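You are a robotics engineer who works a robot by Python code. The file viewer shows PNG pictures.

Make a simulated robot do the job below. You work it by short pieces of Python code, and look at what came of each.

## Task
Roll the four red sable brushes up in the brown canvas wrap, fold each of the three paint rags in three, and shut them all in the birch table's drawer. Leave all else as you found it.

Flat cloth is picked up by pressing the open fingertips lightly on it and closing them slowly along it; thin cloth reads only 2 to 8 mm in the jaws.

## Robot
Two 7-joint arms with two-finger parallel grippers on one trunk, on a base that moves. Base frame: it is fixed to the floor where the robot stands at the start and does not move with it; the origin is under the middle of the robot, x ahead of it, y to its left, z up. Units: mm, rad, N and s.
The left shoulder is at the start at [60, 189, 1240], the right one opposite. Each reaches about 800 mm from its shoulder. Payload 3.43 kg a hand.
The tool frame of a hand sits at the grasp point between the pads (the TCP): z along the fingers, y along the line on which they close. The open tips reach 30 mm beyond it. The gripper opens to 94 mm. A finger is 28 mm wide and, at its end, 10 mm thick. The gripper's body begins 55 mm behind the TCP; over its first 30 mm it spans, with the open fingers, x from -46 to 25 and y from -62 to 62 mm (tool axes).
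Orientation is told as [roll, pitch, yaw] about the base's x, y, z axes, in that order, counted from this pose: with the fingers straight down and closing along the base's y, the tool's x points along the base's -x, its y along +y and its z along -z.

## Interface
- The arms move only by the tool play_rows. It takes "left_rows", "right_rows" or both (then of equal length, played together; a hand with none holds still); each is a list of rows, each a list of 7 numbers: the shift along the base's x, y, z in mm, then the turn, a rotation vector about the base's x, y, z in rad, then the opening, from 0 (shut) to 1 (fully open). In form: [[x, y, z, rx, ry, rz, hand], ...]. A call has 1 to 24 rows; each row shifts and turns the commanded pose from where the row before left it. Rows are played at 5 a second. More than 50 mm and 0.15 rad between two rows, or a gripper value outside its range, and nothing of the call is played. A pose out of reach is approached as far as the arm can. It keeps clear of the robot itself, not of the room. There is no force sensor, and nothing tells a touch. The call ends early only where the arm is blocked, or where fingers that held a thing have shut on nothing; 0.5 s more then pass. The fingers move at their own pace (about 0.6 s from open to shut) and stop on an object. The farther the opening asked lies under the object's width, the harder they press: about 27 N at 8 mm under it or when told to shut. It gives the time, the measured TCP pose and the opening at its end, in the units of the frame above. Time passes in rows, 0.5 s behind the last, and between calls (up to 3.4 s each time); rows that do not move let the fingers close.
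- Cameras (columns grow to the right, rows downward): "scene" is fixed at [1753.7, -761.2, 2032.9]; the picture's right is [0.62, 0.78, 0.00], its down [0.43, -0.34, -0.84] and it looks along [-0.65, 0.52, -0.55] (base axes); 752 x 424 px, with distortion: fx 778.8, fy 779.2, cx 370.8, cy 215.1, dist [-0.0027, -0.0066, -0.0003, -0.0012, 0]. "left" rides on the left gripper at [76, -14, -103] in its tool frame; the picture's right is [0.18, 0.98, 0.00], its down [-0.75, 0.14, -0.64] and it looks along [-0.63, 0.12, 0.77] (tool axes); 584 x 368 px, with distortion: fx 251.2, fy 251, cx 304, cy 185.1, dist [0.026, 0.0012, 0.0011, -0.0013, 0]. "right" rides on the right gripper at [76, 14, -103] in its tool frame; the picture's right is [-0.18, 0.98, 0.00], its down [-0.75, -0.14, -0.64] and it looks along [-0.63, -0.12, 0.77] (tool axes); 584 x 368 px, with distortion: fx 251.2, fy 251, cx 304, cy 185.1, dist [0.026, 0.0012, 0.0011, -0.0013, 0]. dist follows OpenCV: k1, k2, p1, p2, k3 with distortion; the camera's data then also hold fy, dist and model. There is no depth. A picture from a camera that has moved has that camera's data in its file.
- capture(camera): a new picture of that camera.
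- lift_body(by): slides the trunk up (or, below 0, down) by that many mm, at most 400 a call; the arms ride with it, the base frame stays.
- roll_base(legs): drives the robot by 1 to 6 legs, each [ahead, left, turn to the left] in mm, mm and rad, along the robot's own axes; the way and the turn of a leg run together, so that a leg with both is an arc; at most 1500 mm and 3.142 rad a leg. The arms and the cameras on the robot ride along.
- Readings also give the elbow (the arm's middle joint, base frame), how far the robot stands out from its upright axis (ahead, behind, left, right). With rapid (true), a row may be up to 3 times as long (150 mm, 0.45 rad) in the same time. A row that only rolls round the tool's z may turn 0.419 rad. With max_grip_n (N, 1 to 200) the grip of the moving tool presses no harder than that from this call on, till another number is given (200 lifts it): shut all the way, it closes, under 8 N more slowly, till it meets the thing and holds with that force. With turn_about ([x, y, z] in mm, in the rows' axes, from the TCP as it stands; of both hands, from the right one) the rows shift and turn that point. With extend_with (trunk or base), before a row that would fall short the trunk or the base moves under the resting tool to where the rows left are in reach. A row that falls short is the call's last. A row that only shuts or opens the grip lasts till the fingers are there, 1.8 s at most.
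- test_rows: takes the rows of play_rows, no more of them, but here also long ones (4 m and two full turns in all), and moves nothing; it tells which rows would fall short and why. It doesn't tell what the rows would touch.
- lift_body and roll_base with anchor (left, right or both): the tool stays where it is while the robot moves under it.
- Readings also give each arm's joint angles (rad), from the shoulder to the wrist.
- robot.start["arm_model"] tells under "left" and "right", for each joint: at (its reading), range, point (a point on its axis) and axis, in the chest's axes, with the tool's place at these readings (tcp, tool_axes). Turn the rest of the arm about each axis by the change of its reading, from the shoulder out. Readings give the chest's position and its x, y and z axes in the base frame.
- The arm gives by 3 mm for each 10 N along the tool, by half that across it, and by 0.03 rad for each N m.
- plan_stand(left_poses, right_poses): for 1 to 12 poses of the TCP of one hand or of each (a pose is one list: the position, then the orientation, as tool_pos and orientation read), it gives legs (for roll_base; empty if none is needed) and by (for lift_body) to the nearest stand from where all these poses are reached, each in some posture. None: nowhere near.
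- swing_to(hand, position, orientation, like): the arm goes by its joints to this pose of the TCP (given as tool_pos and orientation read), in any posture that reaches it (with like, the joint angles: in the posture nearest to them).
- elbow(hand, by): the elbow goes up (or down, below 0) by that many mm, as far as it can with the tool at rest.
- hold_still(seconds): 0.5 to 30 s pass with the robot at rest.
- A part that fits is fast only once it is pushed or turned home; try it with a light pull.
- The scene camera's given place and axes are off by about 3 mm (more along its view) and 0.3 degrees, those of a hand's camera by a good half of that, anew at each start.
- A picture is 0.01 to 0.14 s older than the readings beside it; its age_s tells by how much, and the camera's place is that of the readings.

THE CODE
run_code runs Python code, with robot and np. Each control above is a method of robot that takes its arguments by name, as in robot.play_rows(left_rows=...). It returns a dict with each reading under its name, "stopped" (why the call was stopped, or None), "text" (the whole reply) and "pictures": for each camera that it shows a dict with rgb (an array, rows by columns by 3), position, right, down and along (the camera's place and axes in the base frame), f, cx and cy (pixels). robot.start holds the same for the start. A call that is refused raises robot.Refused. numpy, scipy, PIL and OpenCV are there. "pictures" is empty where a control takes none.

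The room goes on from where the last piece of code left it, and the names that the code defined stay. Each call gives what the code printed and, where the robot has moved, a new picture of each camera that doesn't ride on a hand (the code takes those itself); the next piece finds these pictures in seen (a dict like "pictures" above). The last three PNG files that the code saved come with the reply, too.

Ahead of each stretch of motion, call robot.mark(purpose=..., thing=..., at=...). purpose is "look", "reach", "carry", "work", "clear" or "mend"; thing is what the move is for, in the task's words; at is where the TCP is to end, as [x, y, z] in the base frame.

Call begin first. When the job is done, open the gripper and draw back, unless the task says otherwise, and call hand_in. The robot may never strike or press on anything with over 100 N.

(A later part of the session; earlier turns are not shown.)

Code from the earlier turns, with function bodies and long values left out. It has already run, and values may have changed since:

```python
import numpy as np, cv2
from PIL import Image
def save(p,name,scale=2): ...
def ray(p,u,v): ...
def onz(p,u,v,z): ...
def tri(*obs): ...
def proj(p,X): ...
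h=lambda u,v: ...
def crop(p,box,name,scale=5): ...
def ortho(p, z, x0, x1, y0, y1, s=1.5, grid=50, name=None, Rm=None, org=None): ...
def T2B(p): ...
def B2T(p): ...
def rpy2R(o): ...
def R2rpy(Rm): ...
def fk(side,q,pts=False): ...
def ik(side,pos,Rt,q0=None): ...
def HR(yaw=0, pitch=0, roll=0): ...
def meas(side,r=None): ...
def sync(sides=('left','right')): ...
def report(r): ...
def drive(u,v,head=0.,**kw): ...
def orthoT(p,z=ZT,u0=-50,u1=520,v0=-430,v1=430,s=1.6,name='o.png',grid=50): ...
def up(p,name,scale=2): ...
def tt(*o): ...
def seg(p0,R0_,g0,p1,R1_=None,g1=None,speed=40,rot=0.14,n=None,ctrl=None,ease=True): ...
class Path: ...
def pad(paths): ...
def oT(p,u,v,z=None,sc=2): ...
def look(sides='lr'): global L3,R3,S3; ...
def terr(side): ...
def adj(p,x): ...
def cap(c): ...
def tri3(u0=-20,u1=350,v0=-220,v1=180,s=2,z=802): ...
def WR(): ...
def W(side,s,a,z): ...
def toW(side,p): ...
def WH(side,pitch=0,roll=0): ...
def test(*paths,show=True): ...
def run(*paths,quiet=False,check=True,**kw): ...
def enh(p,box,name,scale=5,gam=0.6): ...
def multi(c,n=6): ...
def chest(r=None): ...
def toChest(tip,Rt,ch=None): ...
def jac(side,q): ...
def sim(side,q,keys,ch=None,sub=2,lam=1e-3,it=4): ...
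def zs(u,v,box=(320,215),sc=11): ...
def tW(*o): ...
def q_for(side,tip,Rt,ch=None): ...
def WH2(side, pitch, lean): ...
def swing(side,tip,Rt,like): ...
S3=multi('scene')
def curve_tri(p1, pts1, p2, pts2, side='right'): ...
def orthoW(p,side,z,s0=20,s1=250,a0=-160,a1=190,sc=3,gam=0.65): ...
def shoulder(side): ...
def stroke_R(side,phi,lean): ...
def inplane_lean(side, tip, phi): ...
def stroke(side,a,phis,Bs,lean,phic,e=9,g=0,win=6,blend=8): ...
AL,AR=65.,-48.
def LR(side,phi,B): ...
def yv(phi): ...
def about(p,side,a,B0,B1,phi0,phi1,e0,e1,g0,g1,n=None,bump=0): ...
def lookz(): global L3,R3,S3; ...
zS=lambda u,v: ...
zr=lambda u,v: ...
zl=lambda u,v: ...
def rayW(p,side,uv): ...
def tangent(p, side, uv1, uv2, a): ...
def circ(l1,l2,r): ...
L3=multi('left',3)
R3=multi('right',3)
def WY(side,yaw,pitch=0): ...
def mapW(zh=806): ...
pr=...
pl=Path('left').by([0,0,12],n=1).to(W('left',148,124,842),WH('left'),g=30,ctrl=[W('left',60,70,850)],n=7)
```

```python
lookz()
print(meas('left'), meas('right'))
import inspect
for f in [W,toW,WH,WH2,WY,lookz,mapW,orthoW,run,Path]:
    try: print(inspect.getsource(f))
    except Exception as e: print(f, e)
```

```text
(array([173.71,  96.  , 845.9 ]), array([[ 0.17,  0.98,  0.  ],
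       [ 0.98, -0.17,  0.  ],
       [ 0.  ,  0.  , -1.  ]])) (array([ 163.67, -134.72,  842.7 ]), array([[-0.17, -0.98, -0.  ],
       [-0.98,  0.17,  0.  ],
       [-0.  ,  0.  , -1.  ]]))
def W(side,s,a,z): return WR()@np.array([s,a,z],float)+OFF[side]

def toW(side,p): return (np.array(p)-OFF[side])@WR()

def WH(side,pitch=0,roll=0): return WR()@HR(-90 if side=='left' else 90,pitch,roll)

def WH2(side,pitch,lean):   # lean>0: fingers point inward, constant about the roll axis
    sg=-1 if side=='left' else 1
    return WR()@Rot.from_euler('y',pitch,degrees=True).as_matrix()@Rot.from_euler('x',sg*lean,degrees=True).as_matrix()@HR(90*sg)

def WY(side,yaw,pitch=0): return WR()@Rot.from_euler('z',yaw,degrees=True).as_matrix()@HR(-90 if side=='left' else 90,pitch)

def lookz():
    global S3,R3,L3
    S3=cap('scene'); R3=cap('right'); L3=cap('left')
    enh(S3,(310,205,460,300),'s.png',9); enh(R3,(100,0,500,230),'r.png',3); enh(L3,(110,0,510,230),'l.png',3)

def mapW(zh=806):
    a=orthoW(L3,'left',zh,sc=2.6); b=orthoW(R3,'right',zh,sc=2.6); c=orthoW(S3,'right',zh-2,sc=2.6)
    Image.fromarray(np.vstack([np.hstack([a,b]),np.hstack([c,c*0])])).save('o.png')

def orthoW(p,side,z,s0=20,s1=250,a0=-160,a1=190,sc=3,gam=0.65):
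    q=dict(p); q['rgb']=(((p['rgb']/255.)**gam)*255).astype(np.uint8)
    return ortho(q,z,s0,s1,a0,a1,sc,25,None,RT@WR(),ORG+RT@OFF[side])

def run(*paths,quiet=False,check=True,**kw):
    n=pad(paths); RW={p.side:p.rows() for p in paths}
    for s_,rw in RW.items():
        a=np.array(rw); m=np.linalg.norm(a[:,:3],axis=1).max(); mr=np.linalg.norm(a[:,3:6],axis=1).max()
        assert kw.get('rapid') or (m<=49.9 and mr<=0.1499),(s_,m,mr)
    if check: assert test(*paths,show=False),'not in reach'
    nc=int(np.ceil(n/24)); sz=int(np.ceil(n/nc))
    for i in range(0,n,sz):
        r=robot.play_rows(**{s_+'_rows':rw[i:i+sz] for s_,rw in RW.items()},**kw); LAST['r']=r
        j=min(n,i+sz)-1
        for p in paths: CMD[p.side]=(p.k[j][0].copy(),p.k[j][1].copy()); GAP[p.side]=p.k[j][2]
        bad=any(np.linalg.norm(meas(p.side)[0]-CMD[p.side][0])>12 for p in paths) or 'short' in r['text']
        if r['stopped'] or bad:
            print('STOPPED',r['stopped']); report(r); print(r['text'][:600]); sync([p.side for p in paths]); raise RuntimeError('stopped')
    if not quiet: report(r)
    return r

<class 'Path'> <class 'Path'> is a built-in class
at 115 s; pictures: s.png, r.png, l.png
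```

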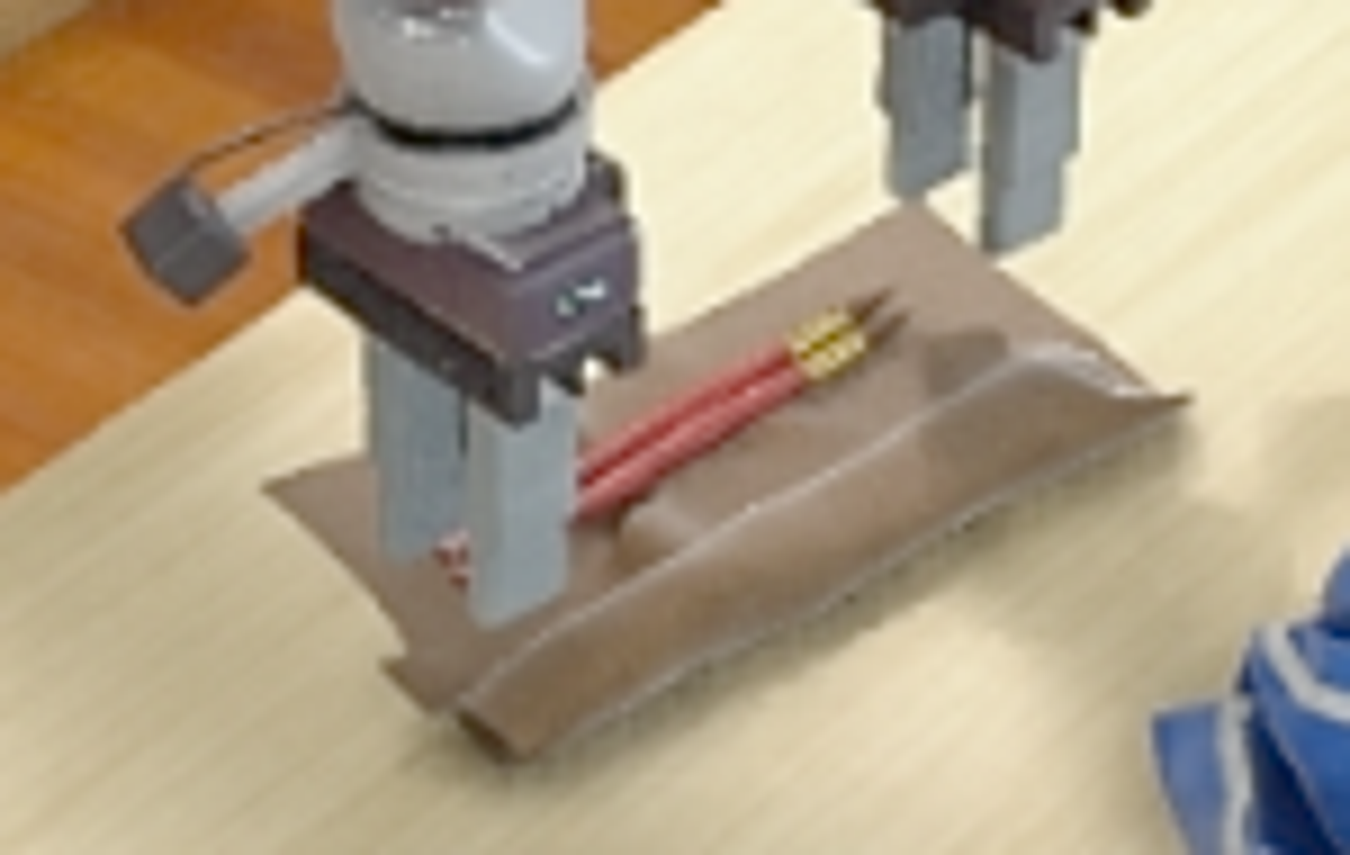

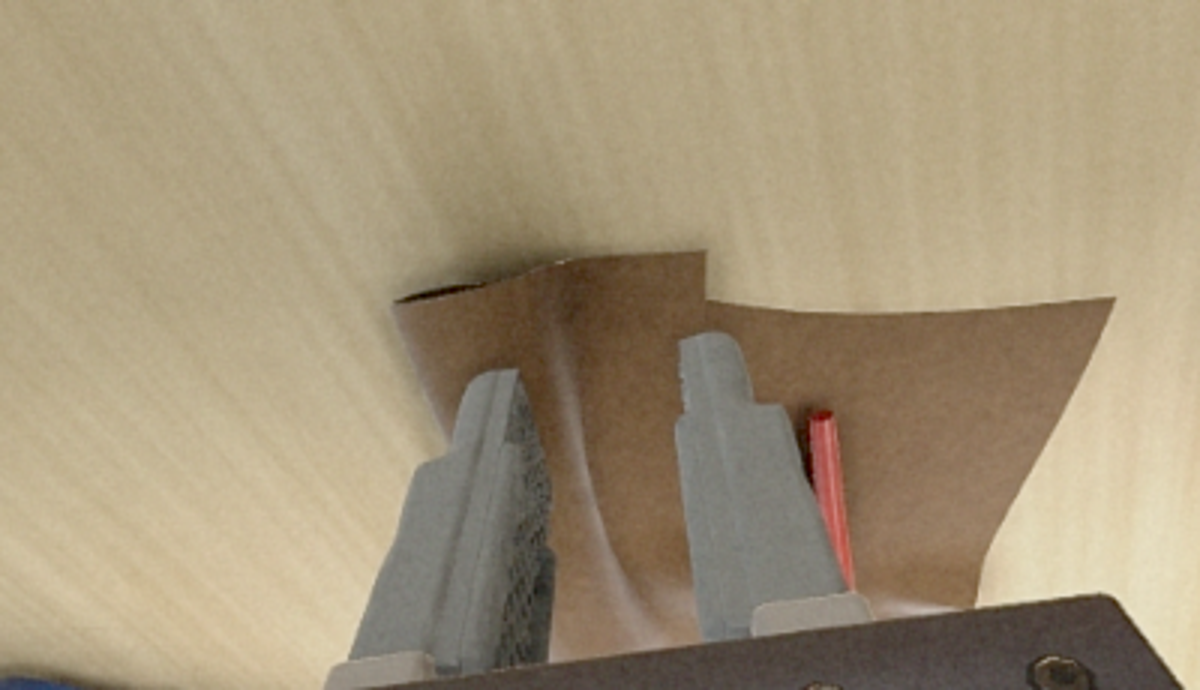

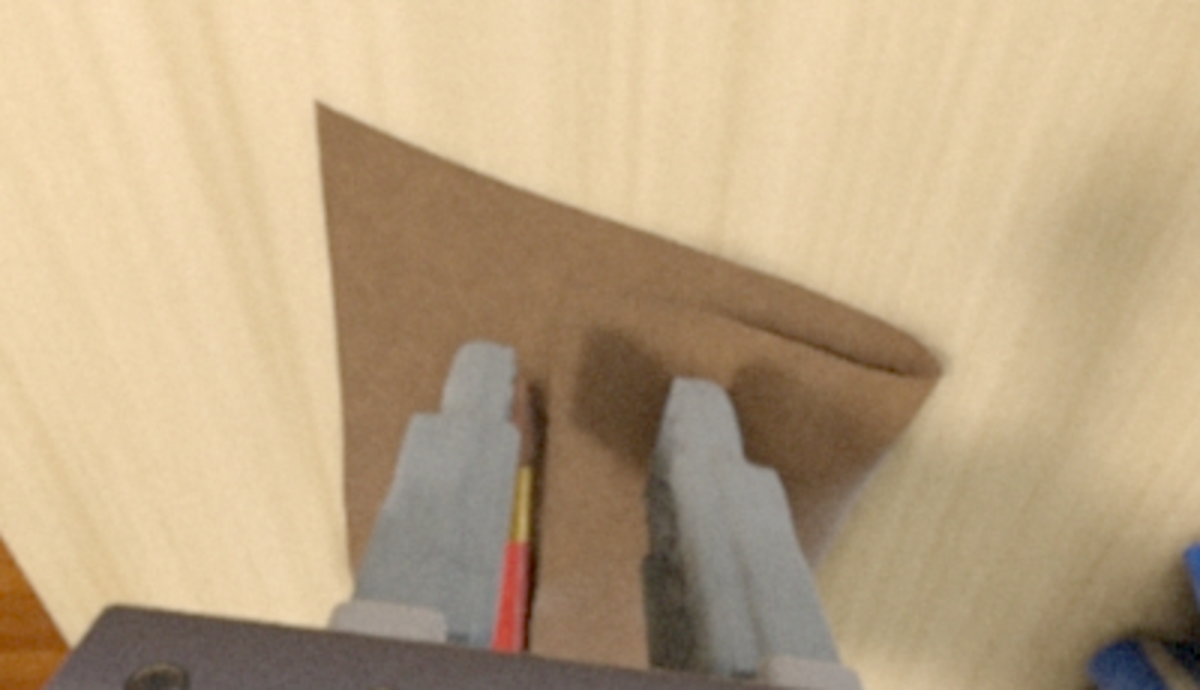

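```python
mapW()
```

```text
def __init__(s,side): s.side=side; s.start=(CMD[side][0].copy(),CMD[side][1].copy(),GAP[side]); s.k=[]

at 115 s; pictures: o.png
```

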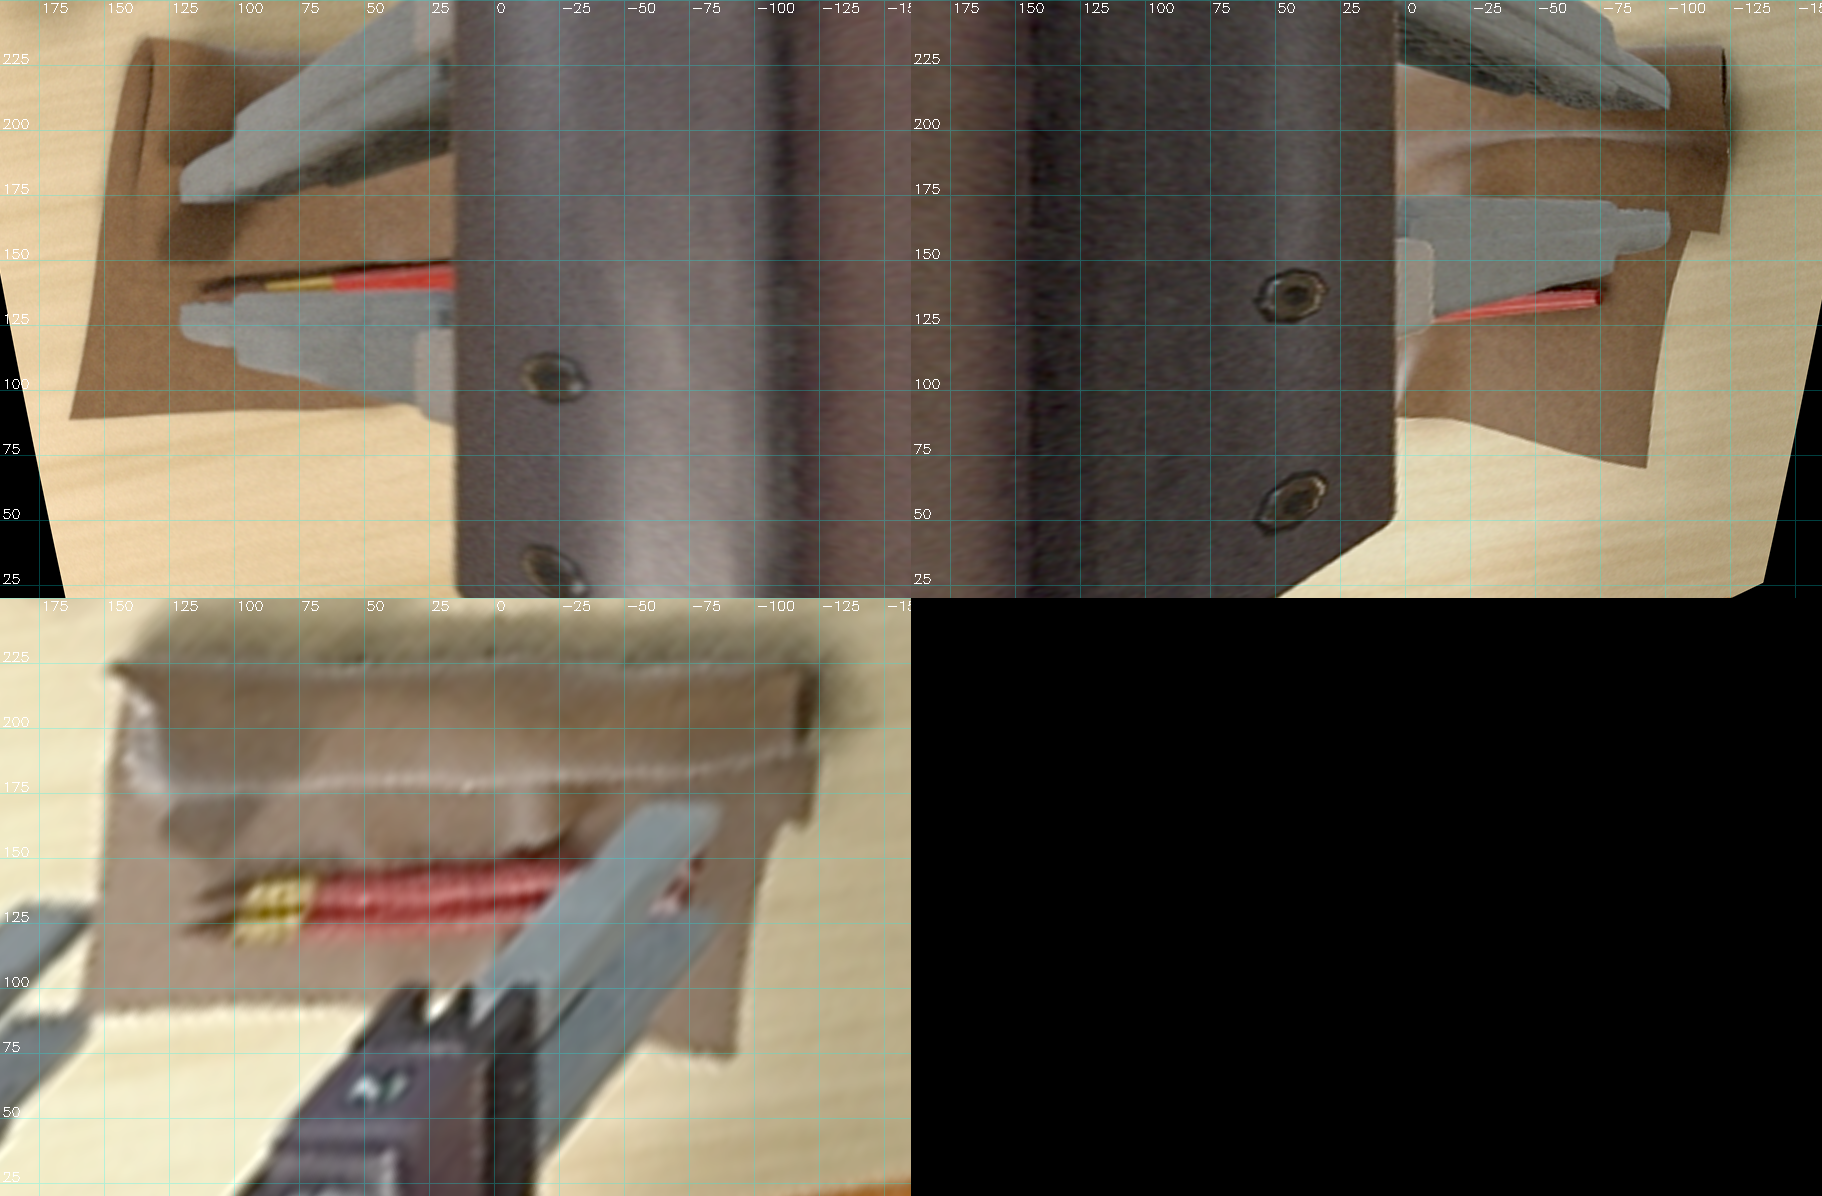

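```python
Sm=multi('scene',6); Rm_=multi('right',4); Lm=multi('left',4)
enh(Sm,(345,265,385,298),'s.png',24); enh(Sm,(405,230,450,262),'s2.png',22); enh(Lm,(280,70,440,190),'l.png',8)
```

```text
at 115 s; pictures: s.png, s2.png, l.png
```

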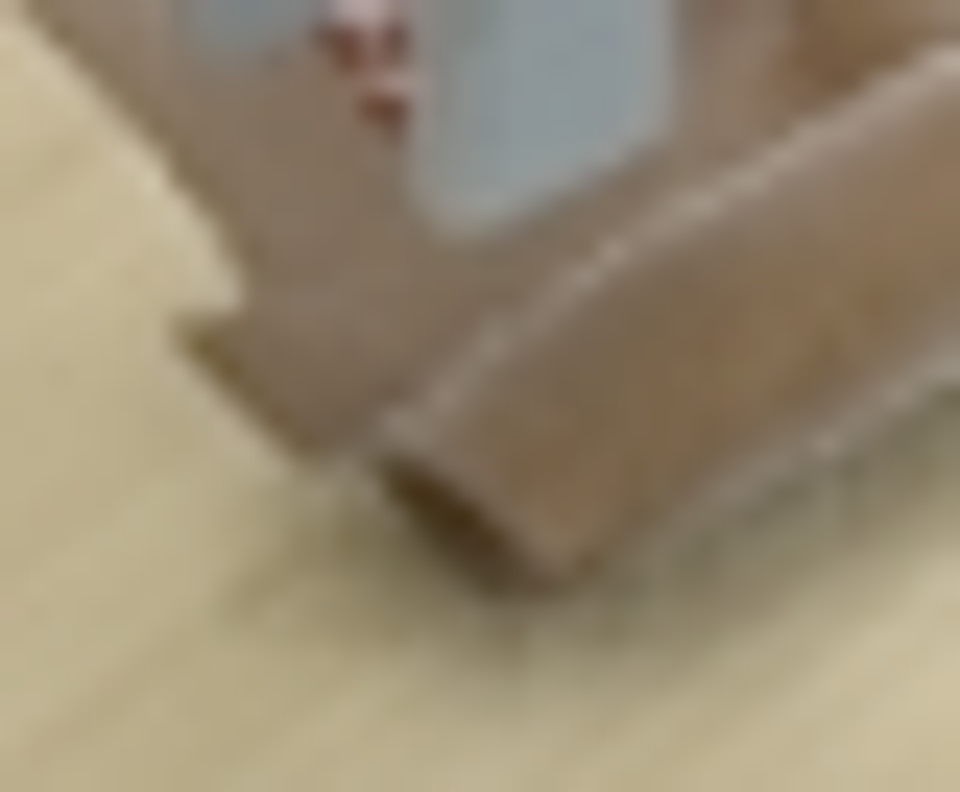

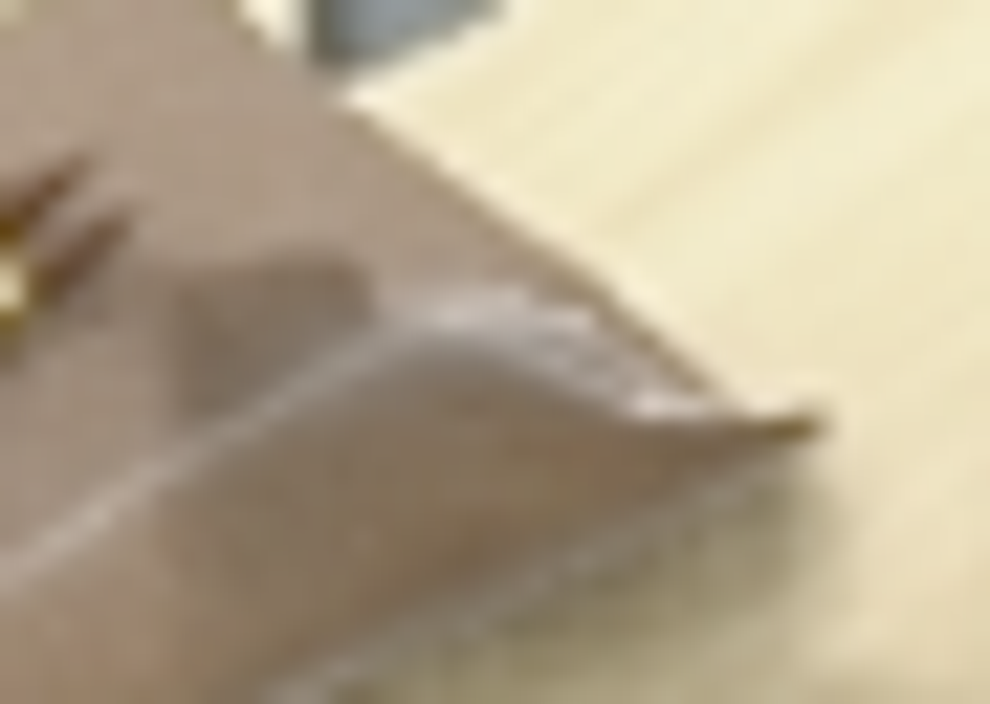

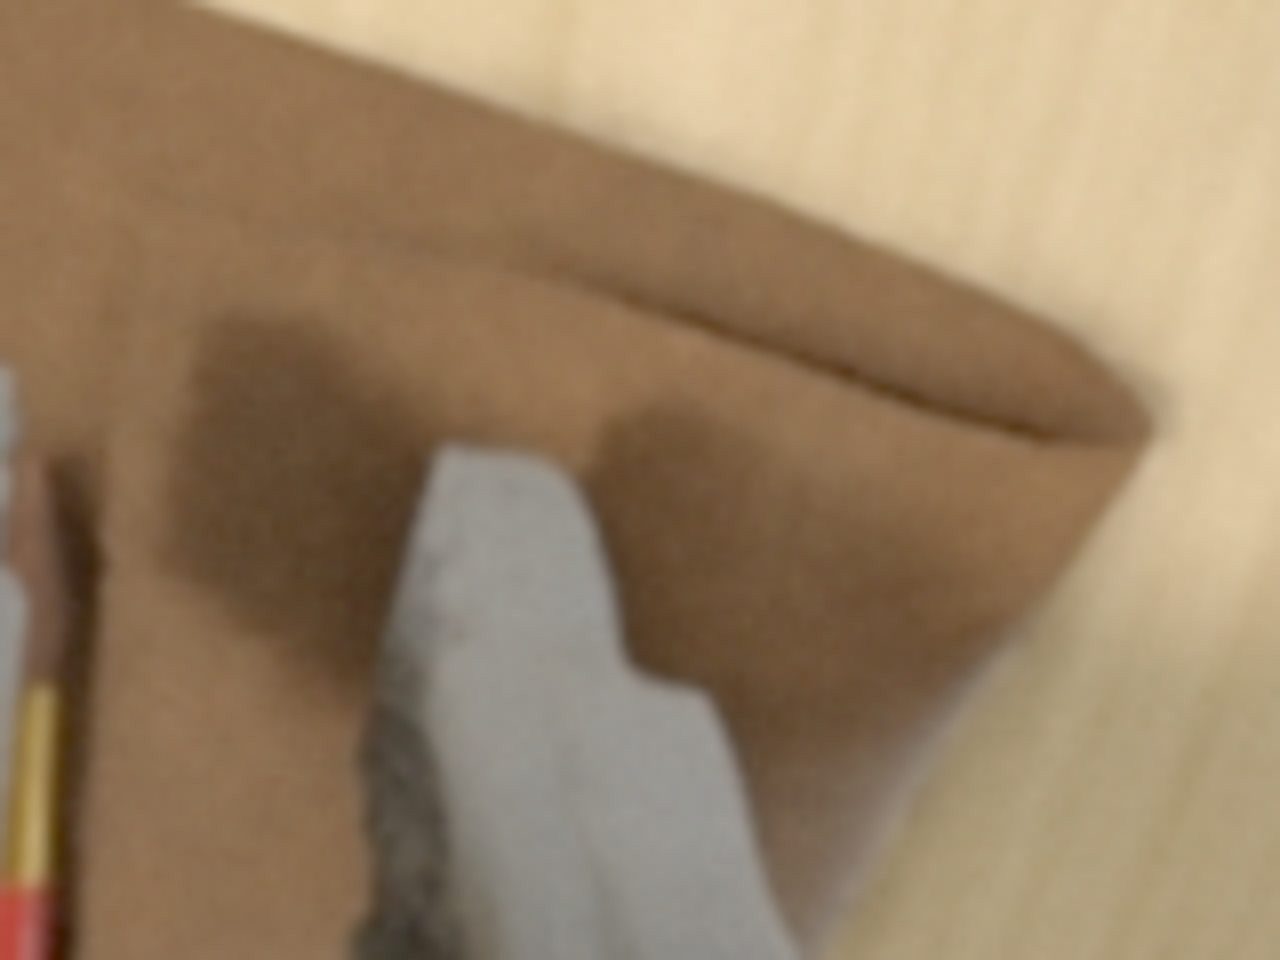

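```python
s1=lambda u,v: zs(u,v,(345,265),24); s2=lambda u,v: zs(u,v,(405,230),22); l1=lambda u,v: zs(u,v,(280,70),8)
def w2(side,*o):
    p,e=tt(*o); return toW(side,p),e
print('R crease',w2('right',(Sm,*s1(540,590)),(R3,*zr(394,302))))
print('R ridge',w2('right',(Sm,*s1(385,440)),(R3,*zr(560,262))))
print('R corner',w2('right',(Sm,*s1(175,325)),(R3,*zr(705,251))))
print('L crease',w2('left',(Sm,*s2(825,420)),(Lm,*l1(1152,430))))
print('L ridge',curve_tri(Sm,[s2(450,325),s2(540,345),s2(640,410),s2(730,420)],Lm,[l1(*p) for p in [(130,200),(500,255),(700,320),(900,395),(1040,440),(1150,435)]],'left'))
print('R ridge line',curve_tri(Sm,[s1(500,340),s1(610,255),s1(750,180),s1(940,65)],R3,[zr(*p) for p in [(560,262),(560,330),(575,420),(600,520),(660,630)]],'right'))
```

```text
R crease (array([ 229.22, -124.74,  810.96]), [0.8, 0.8])
R ridge (array([ 193.61, -120.74,  805.57]), [3.3, 3.3])
R corner (array([ 160.34, -118.8 ,  802.34]), [0.5, 0.5])
L crease (array([230.32, 135.8 , 812.99]), [1.2, 1.2])
L ridge [(array([165.81, 134.02, 793.88]), 0.0, 21), (array([180.5 , 135.13, 798.07]), 0.0, 39), (array([200.1 , 132.96, 799.6 ]), 0.1, 69), (array([215.73, 132.66, 806.57]), 0.1, 99)]
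R ridge line [(array([ 195.49, -102.28,  812.37]), 0.1, 42), (array([195.82, -86.77, 816.26]), 0.1, 64), (array([195.83, -66.84, 816.31]), 0.1, 83), (array([191.53, -35.75, 813.66]), 0.1, 105)]
at 115 s; pictures: none, as the robot has not moved
```

```python
Lm=multi('left',10)
a=orthoW(Lm,'left',806,110,240,90,175,sc=9,gam=1.0)
q=dict(Lm); g=Lm['rgb'].astype(float); 
x=g[85:150,280:380].mean(2); lo,hi=np.percentile(x,[8,70]); q['rgb']=np.clip((np.repeat(g.mean(2)[:,:,None],3,2)-lo)/(hi-lo)*200,0,255).astype(np.uint8)
b=orthoW(q,'left',806,110,240,90,175,sc=9,gam=1.0)
Image.fromarray(np.hstack([a,b])).save('o.png')
```

```text
at 115 s; pictures: o.png
```

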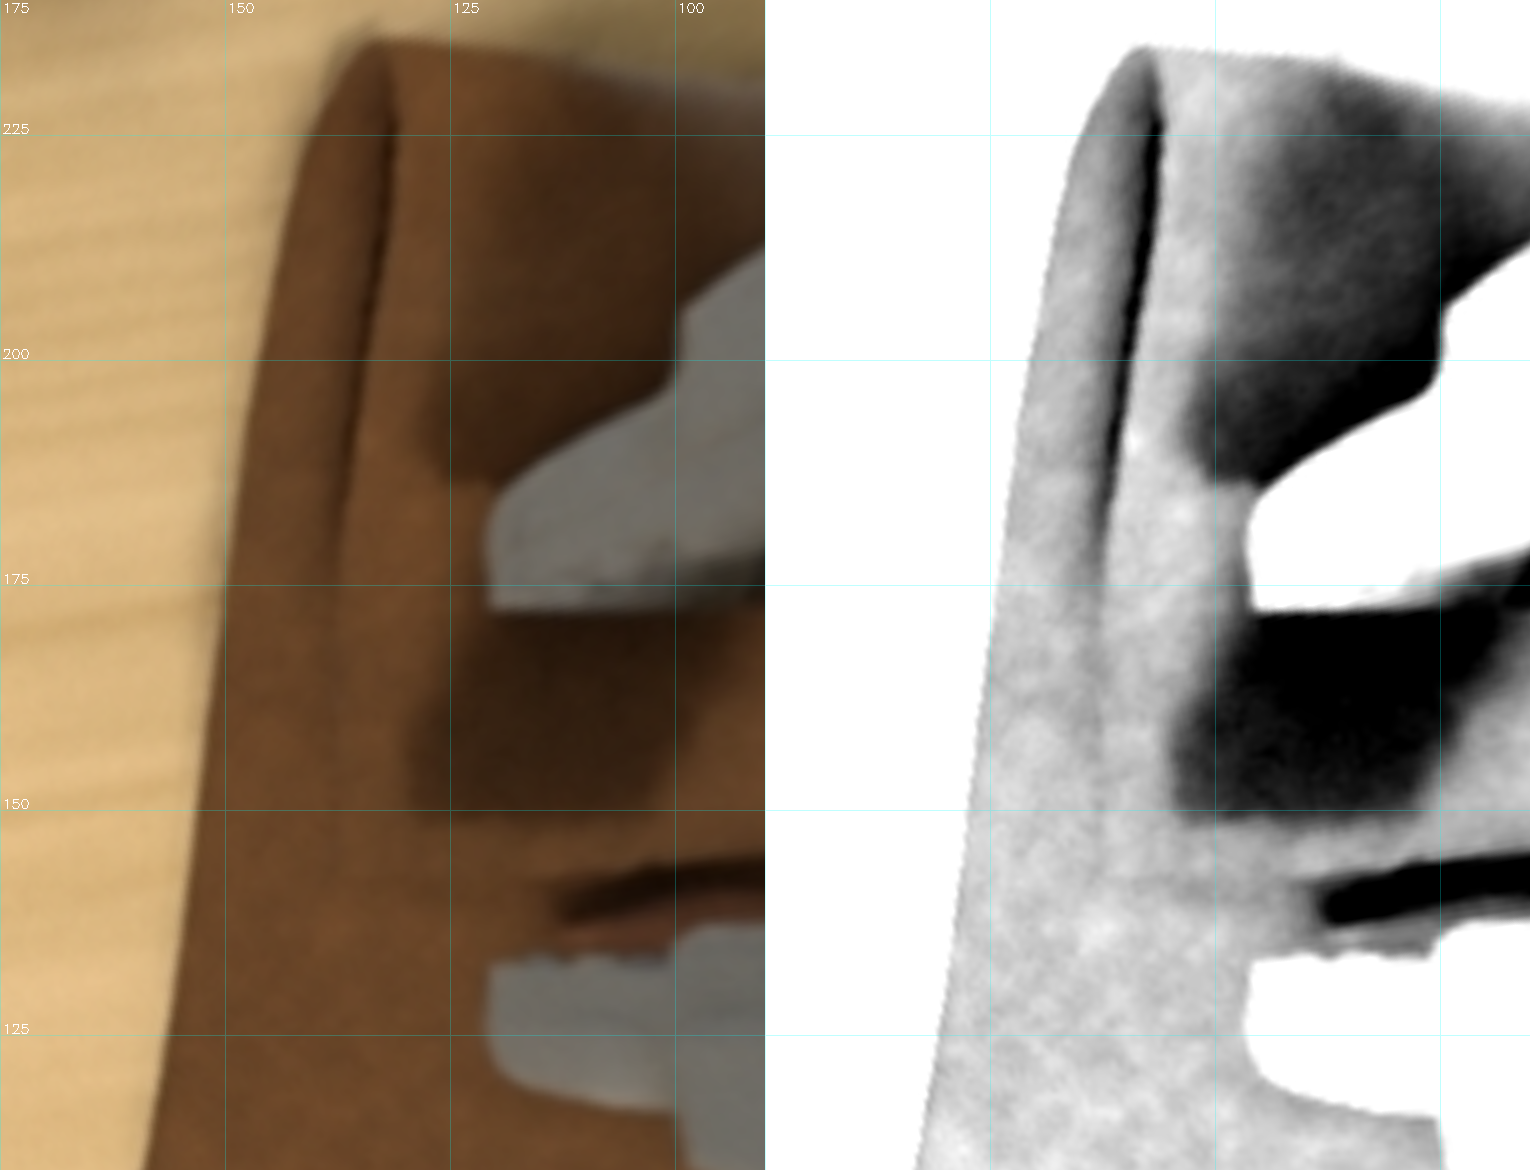

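```python
robot.mark(purpose='mend',thing='brown canvas wrap (flap corners)',at=T2B(W('right',185,-106,831)).tolist())
PL=Path('left').to(W('left',169,129,812),WH('left',-0.4),26,n=4).to(W('left',169,129,801),n=3).wait(1)
PR=Path('right').to(W('right',186,-106,820),WH('right'),30,n=4).to(W('right',186,-106,801),n=3).wait(1)
run(PL,PR,max_grip_n=15)
for s in ('left','right'): print(s,toW(s,meas(s)[0]))
lookz()
```

```text
left tip [195.35  96.89 804.9 ] err [ 0.51 -0.8   0.9 ] 0.1deg gap 25.9 q [-0.02, 1.1, 0.45, 1.3, 0.01, 0.29, -1.72]
right tip [ 164.59 -136.81  802.6 ] err [-0.17 -0.12  1.6 ] 0.2deg gap 29.0 q [-0.34, 1.31, -0.01, 1.62, -0.02, 0.21, -1.04]
t 116.9 stopped None chest z 1247.8
left [169.64 128.3  801.9 ]
right [ 185.85 -106.15  802.6 ]
at 117 s; pictures: scene, s.png, r.png, l.png
```

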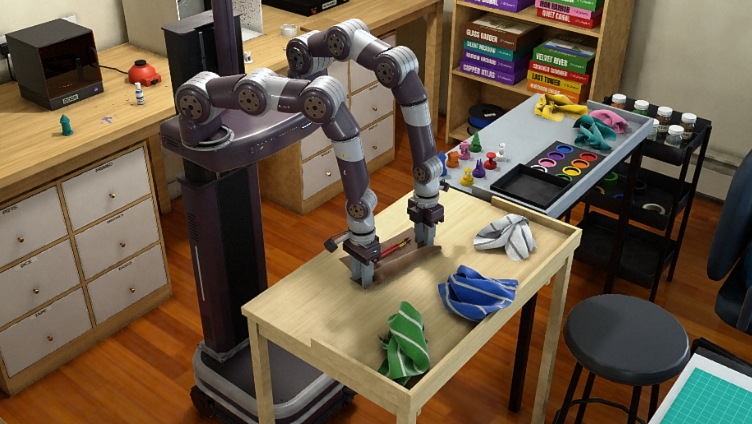

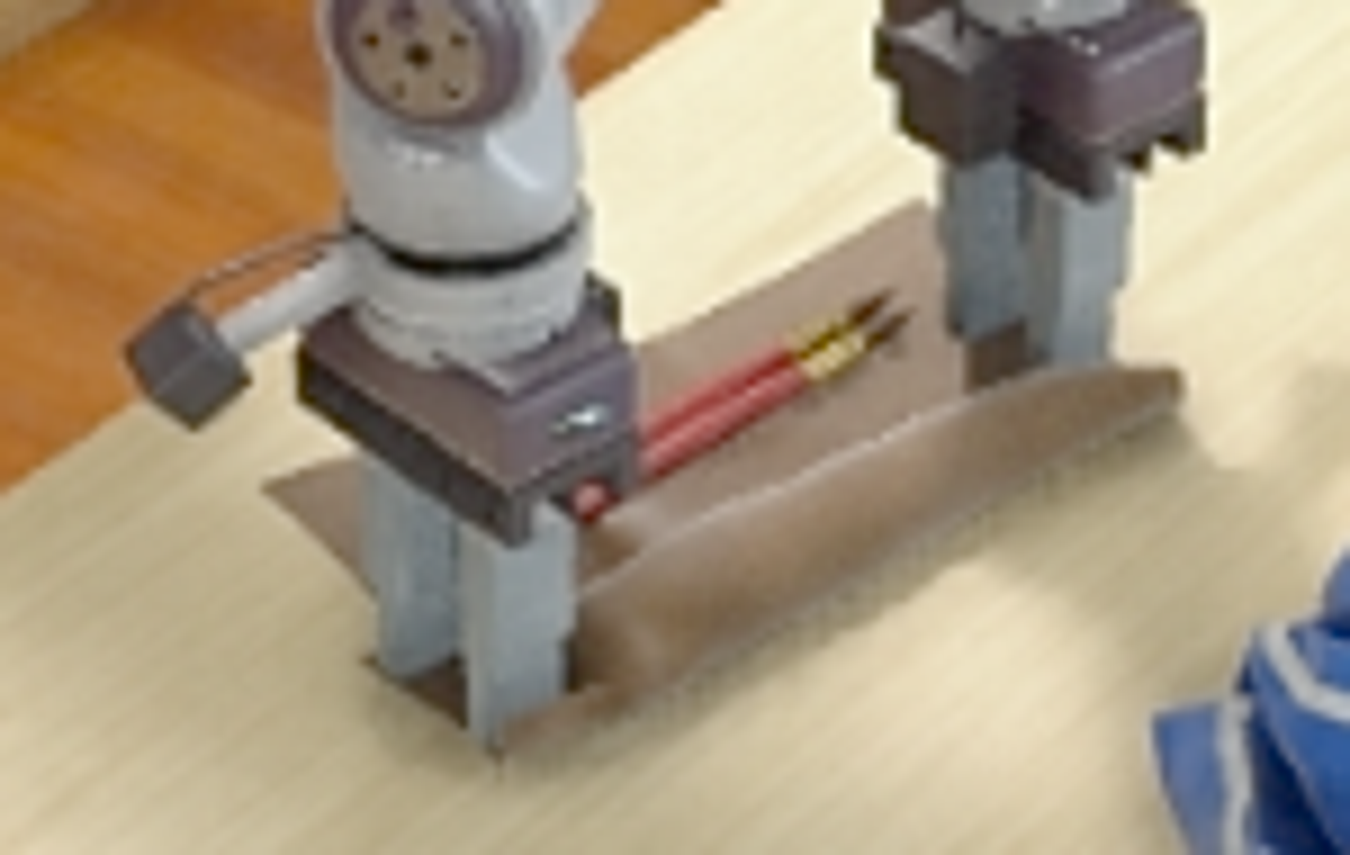

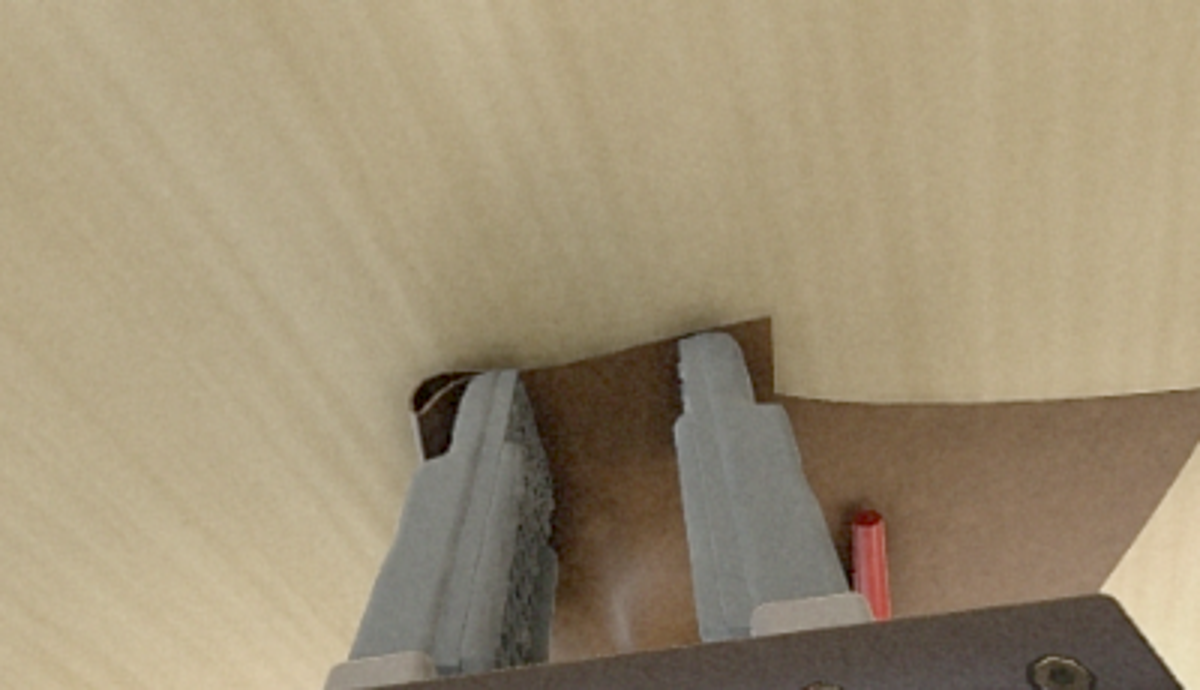

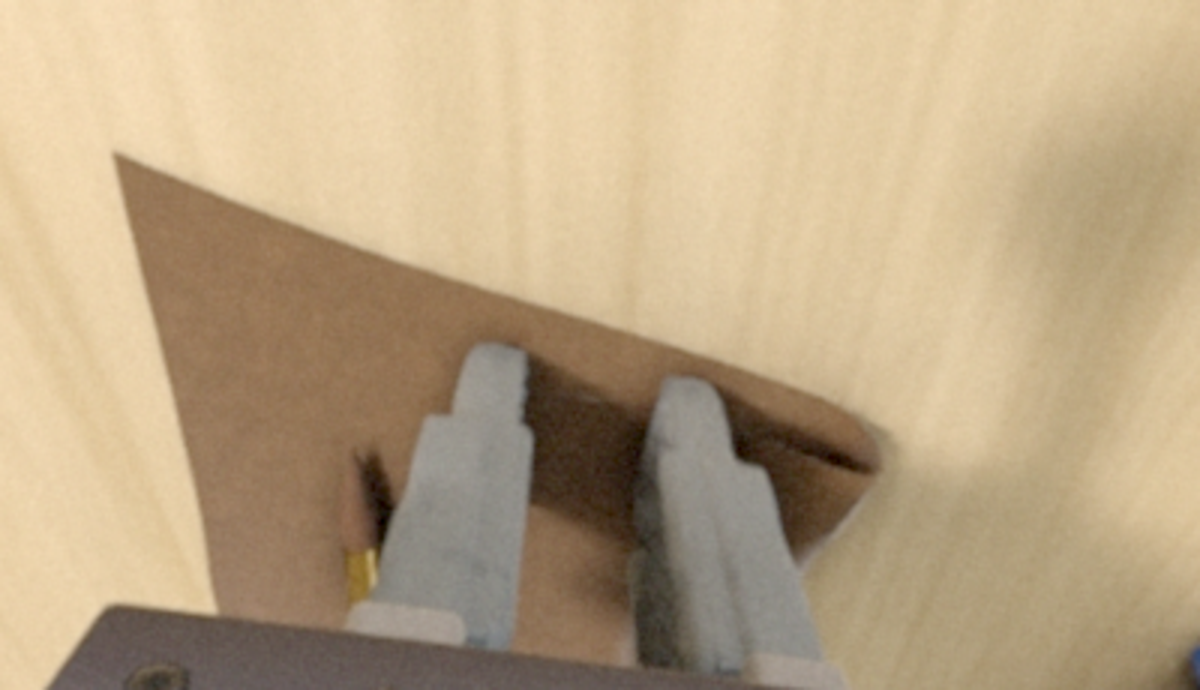

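```python
PL=Path('left').to(W('left',169,129,799.8),n=1).grip(0,8).wait(1)
PR=Path('right').to(W('right',186,-106,800.5),n=1).grip(0,8).wait(1)
run(PL,PR,max_grip_n=15)
lookz()
```

```text
left tip [195.81  96.5  804.7 ] err [ 0.97 -1.2   1.9 ] 0.2deg gap 0.0 q [-0.02, 1.1, 0.44, 1.29, 0.02, 0.29, -1.74]
right tip [ 165.04 -136.69  802.7 ] err [0.27 0.   2.2 ] 0.1deg gap 1.7 q [-0.33, 1.32, -0.01, 1.61, 0.01, 0.21, -1.07]
t 121.2 stopped None chest z 1247.8
at 121 s; pictures: scene, s.png, r.png, l.png
```

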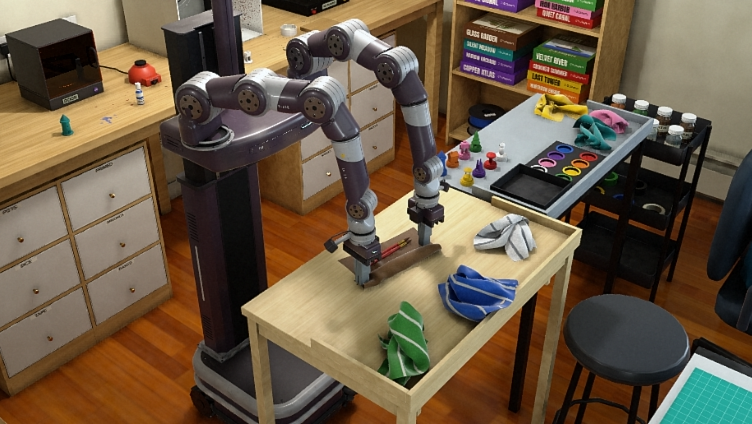

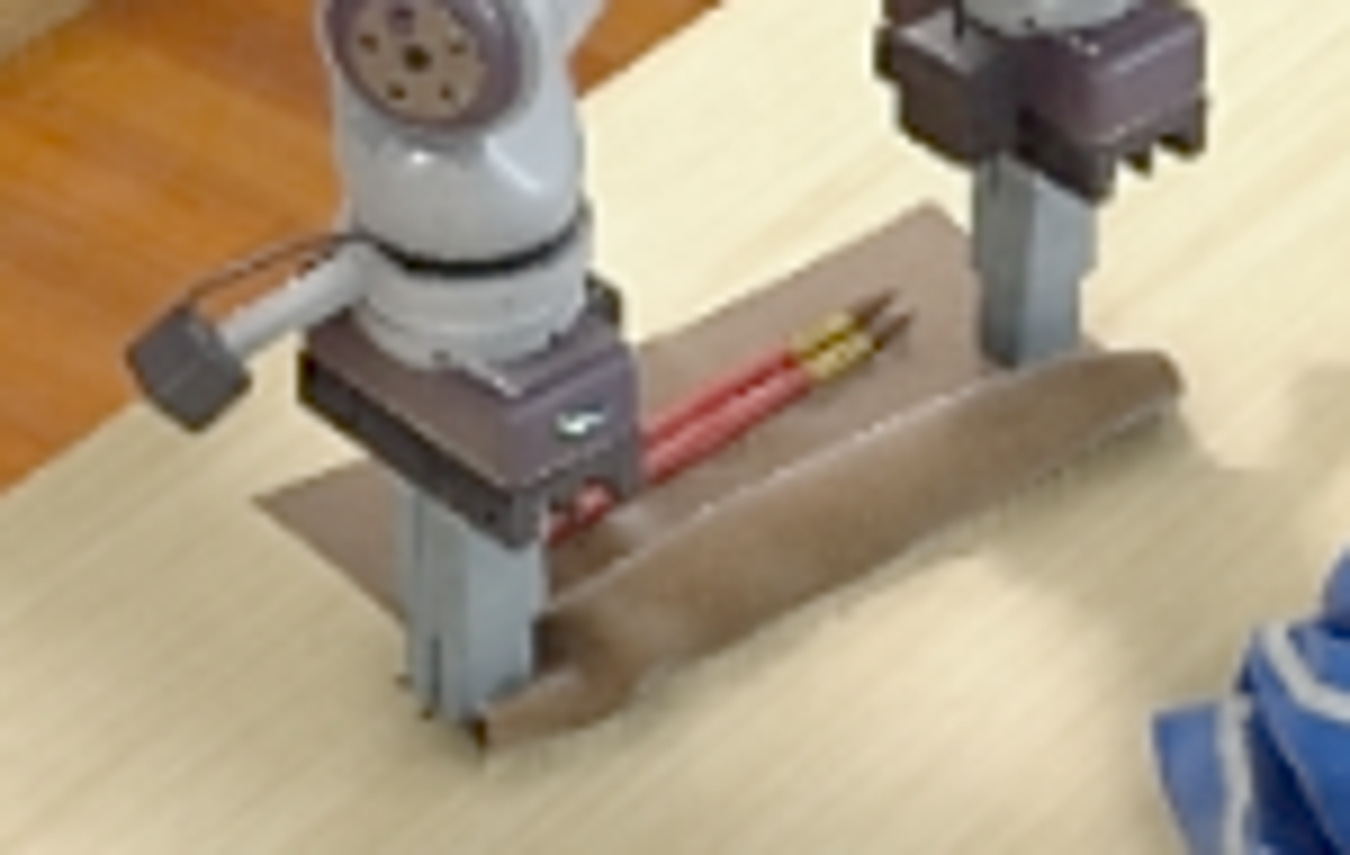

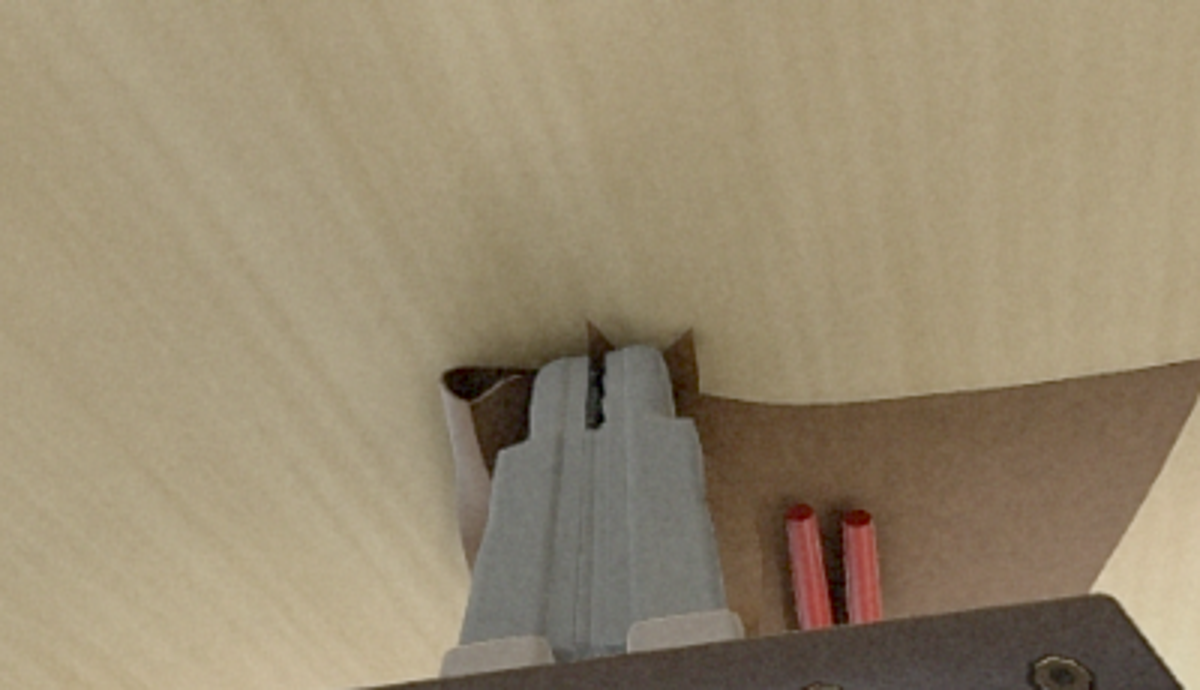

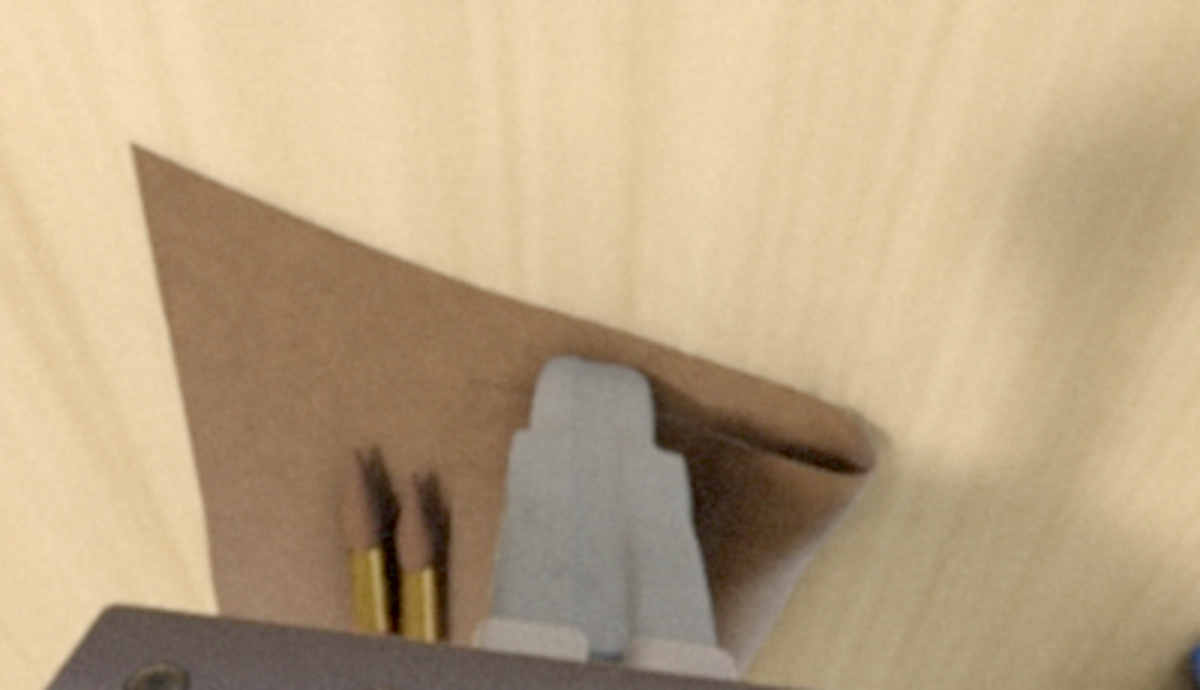

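```python
robot.mark(purpose='mend',thing='brown canvas wrap (flap left corner)',at=T2B(W('left',182,131,858)).tolist())
PL=Path('left').to(W('left',171,130,818),None,6,n=2).to(W('left',182,131,828),None,40,n=3)
run(PL,max_grip_n=15)
lookz(); Sm=multi('scene',6); Lm=multi('left',4); enh(Sm,(405,230,450,262),'s.png',22); enh(Lm,(260,70,420,190),'l.png',8)
```

```text
left tip [208.84  96.44 831.6 ] err [ 0.86 -0.97  0.6 ] 0.3deg gap 39.6 q [-0.02, 1.05, 0.42, 1.31, 0.02, 0.35, -1.74]
right tip [ 165.08 -136.7   802.7 ] err [ 0.31 -0.01  2.2 ] 0.2deg gap 1.7 q [-0.33, 1.32, -0.01, 1.62, 0.01, 0.21, -1.07]
t 122.5 stopped None chest z 1247.8
at 123 s; pictures: scene, r.png, s.png, l.png
```

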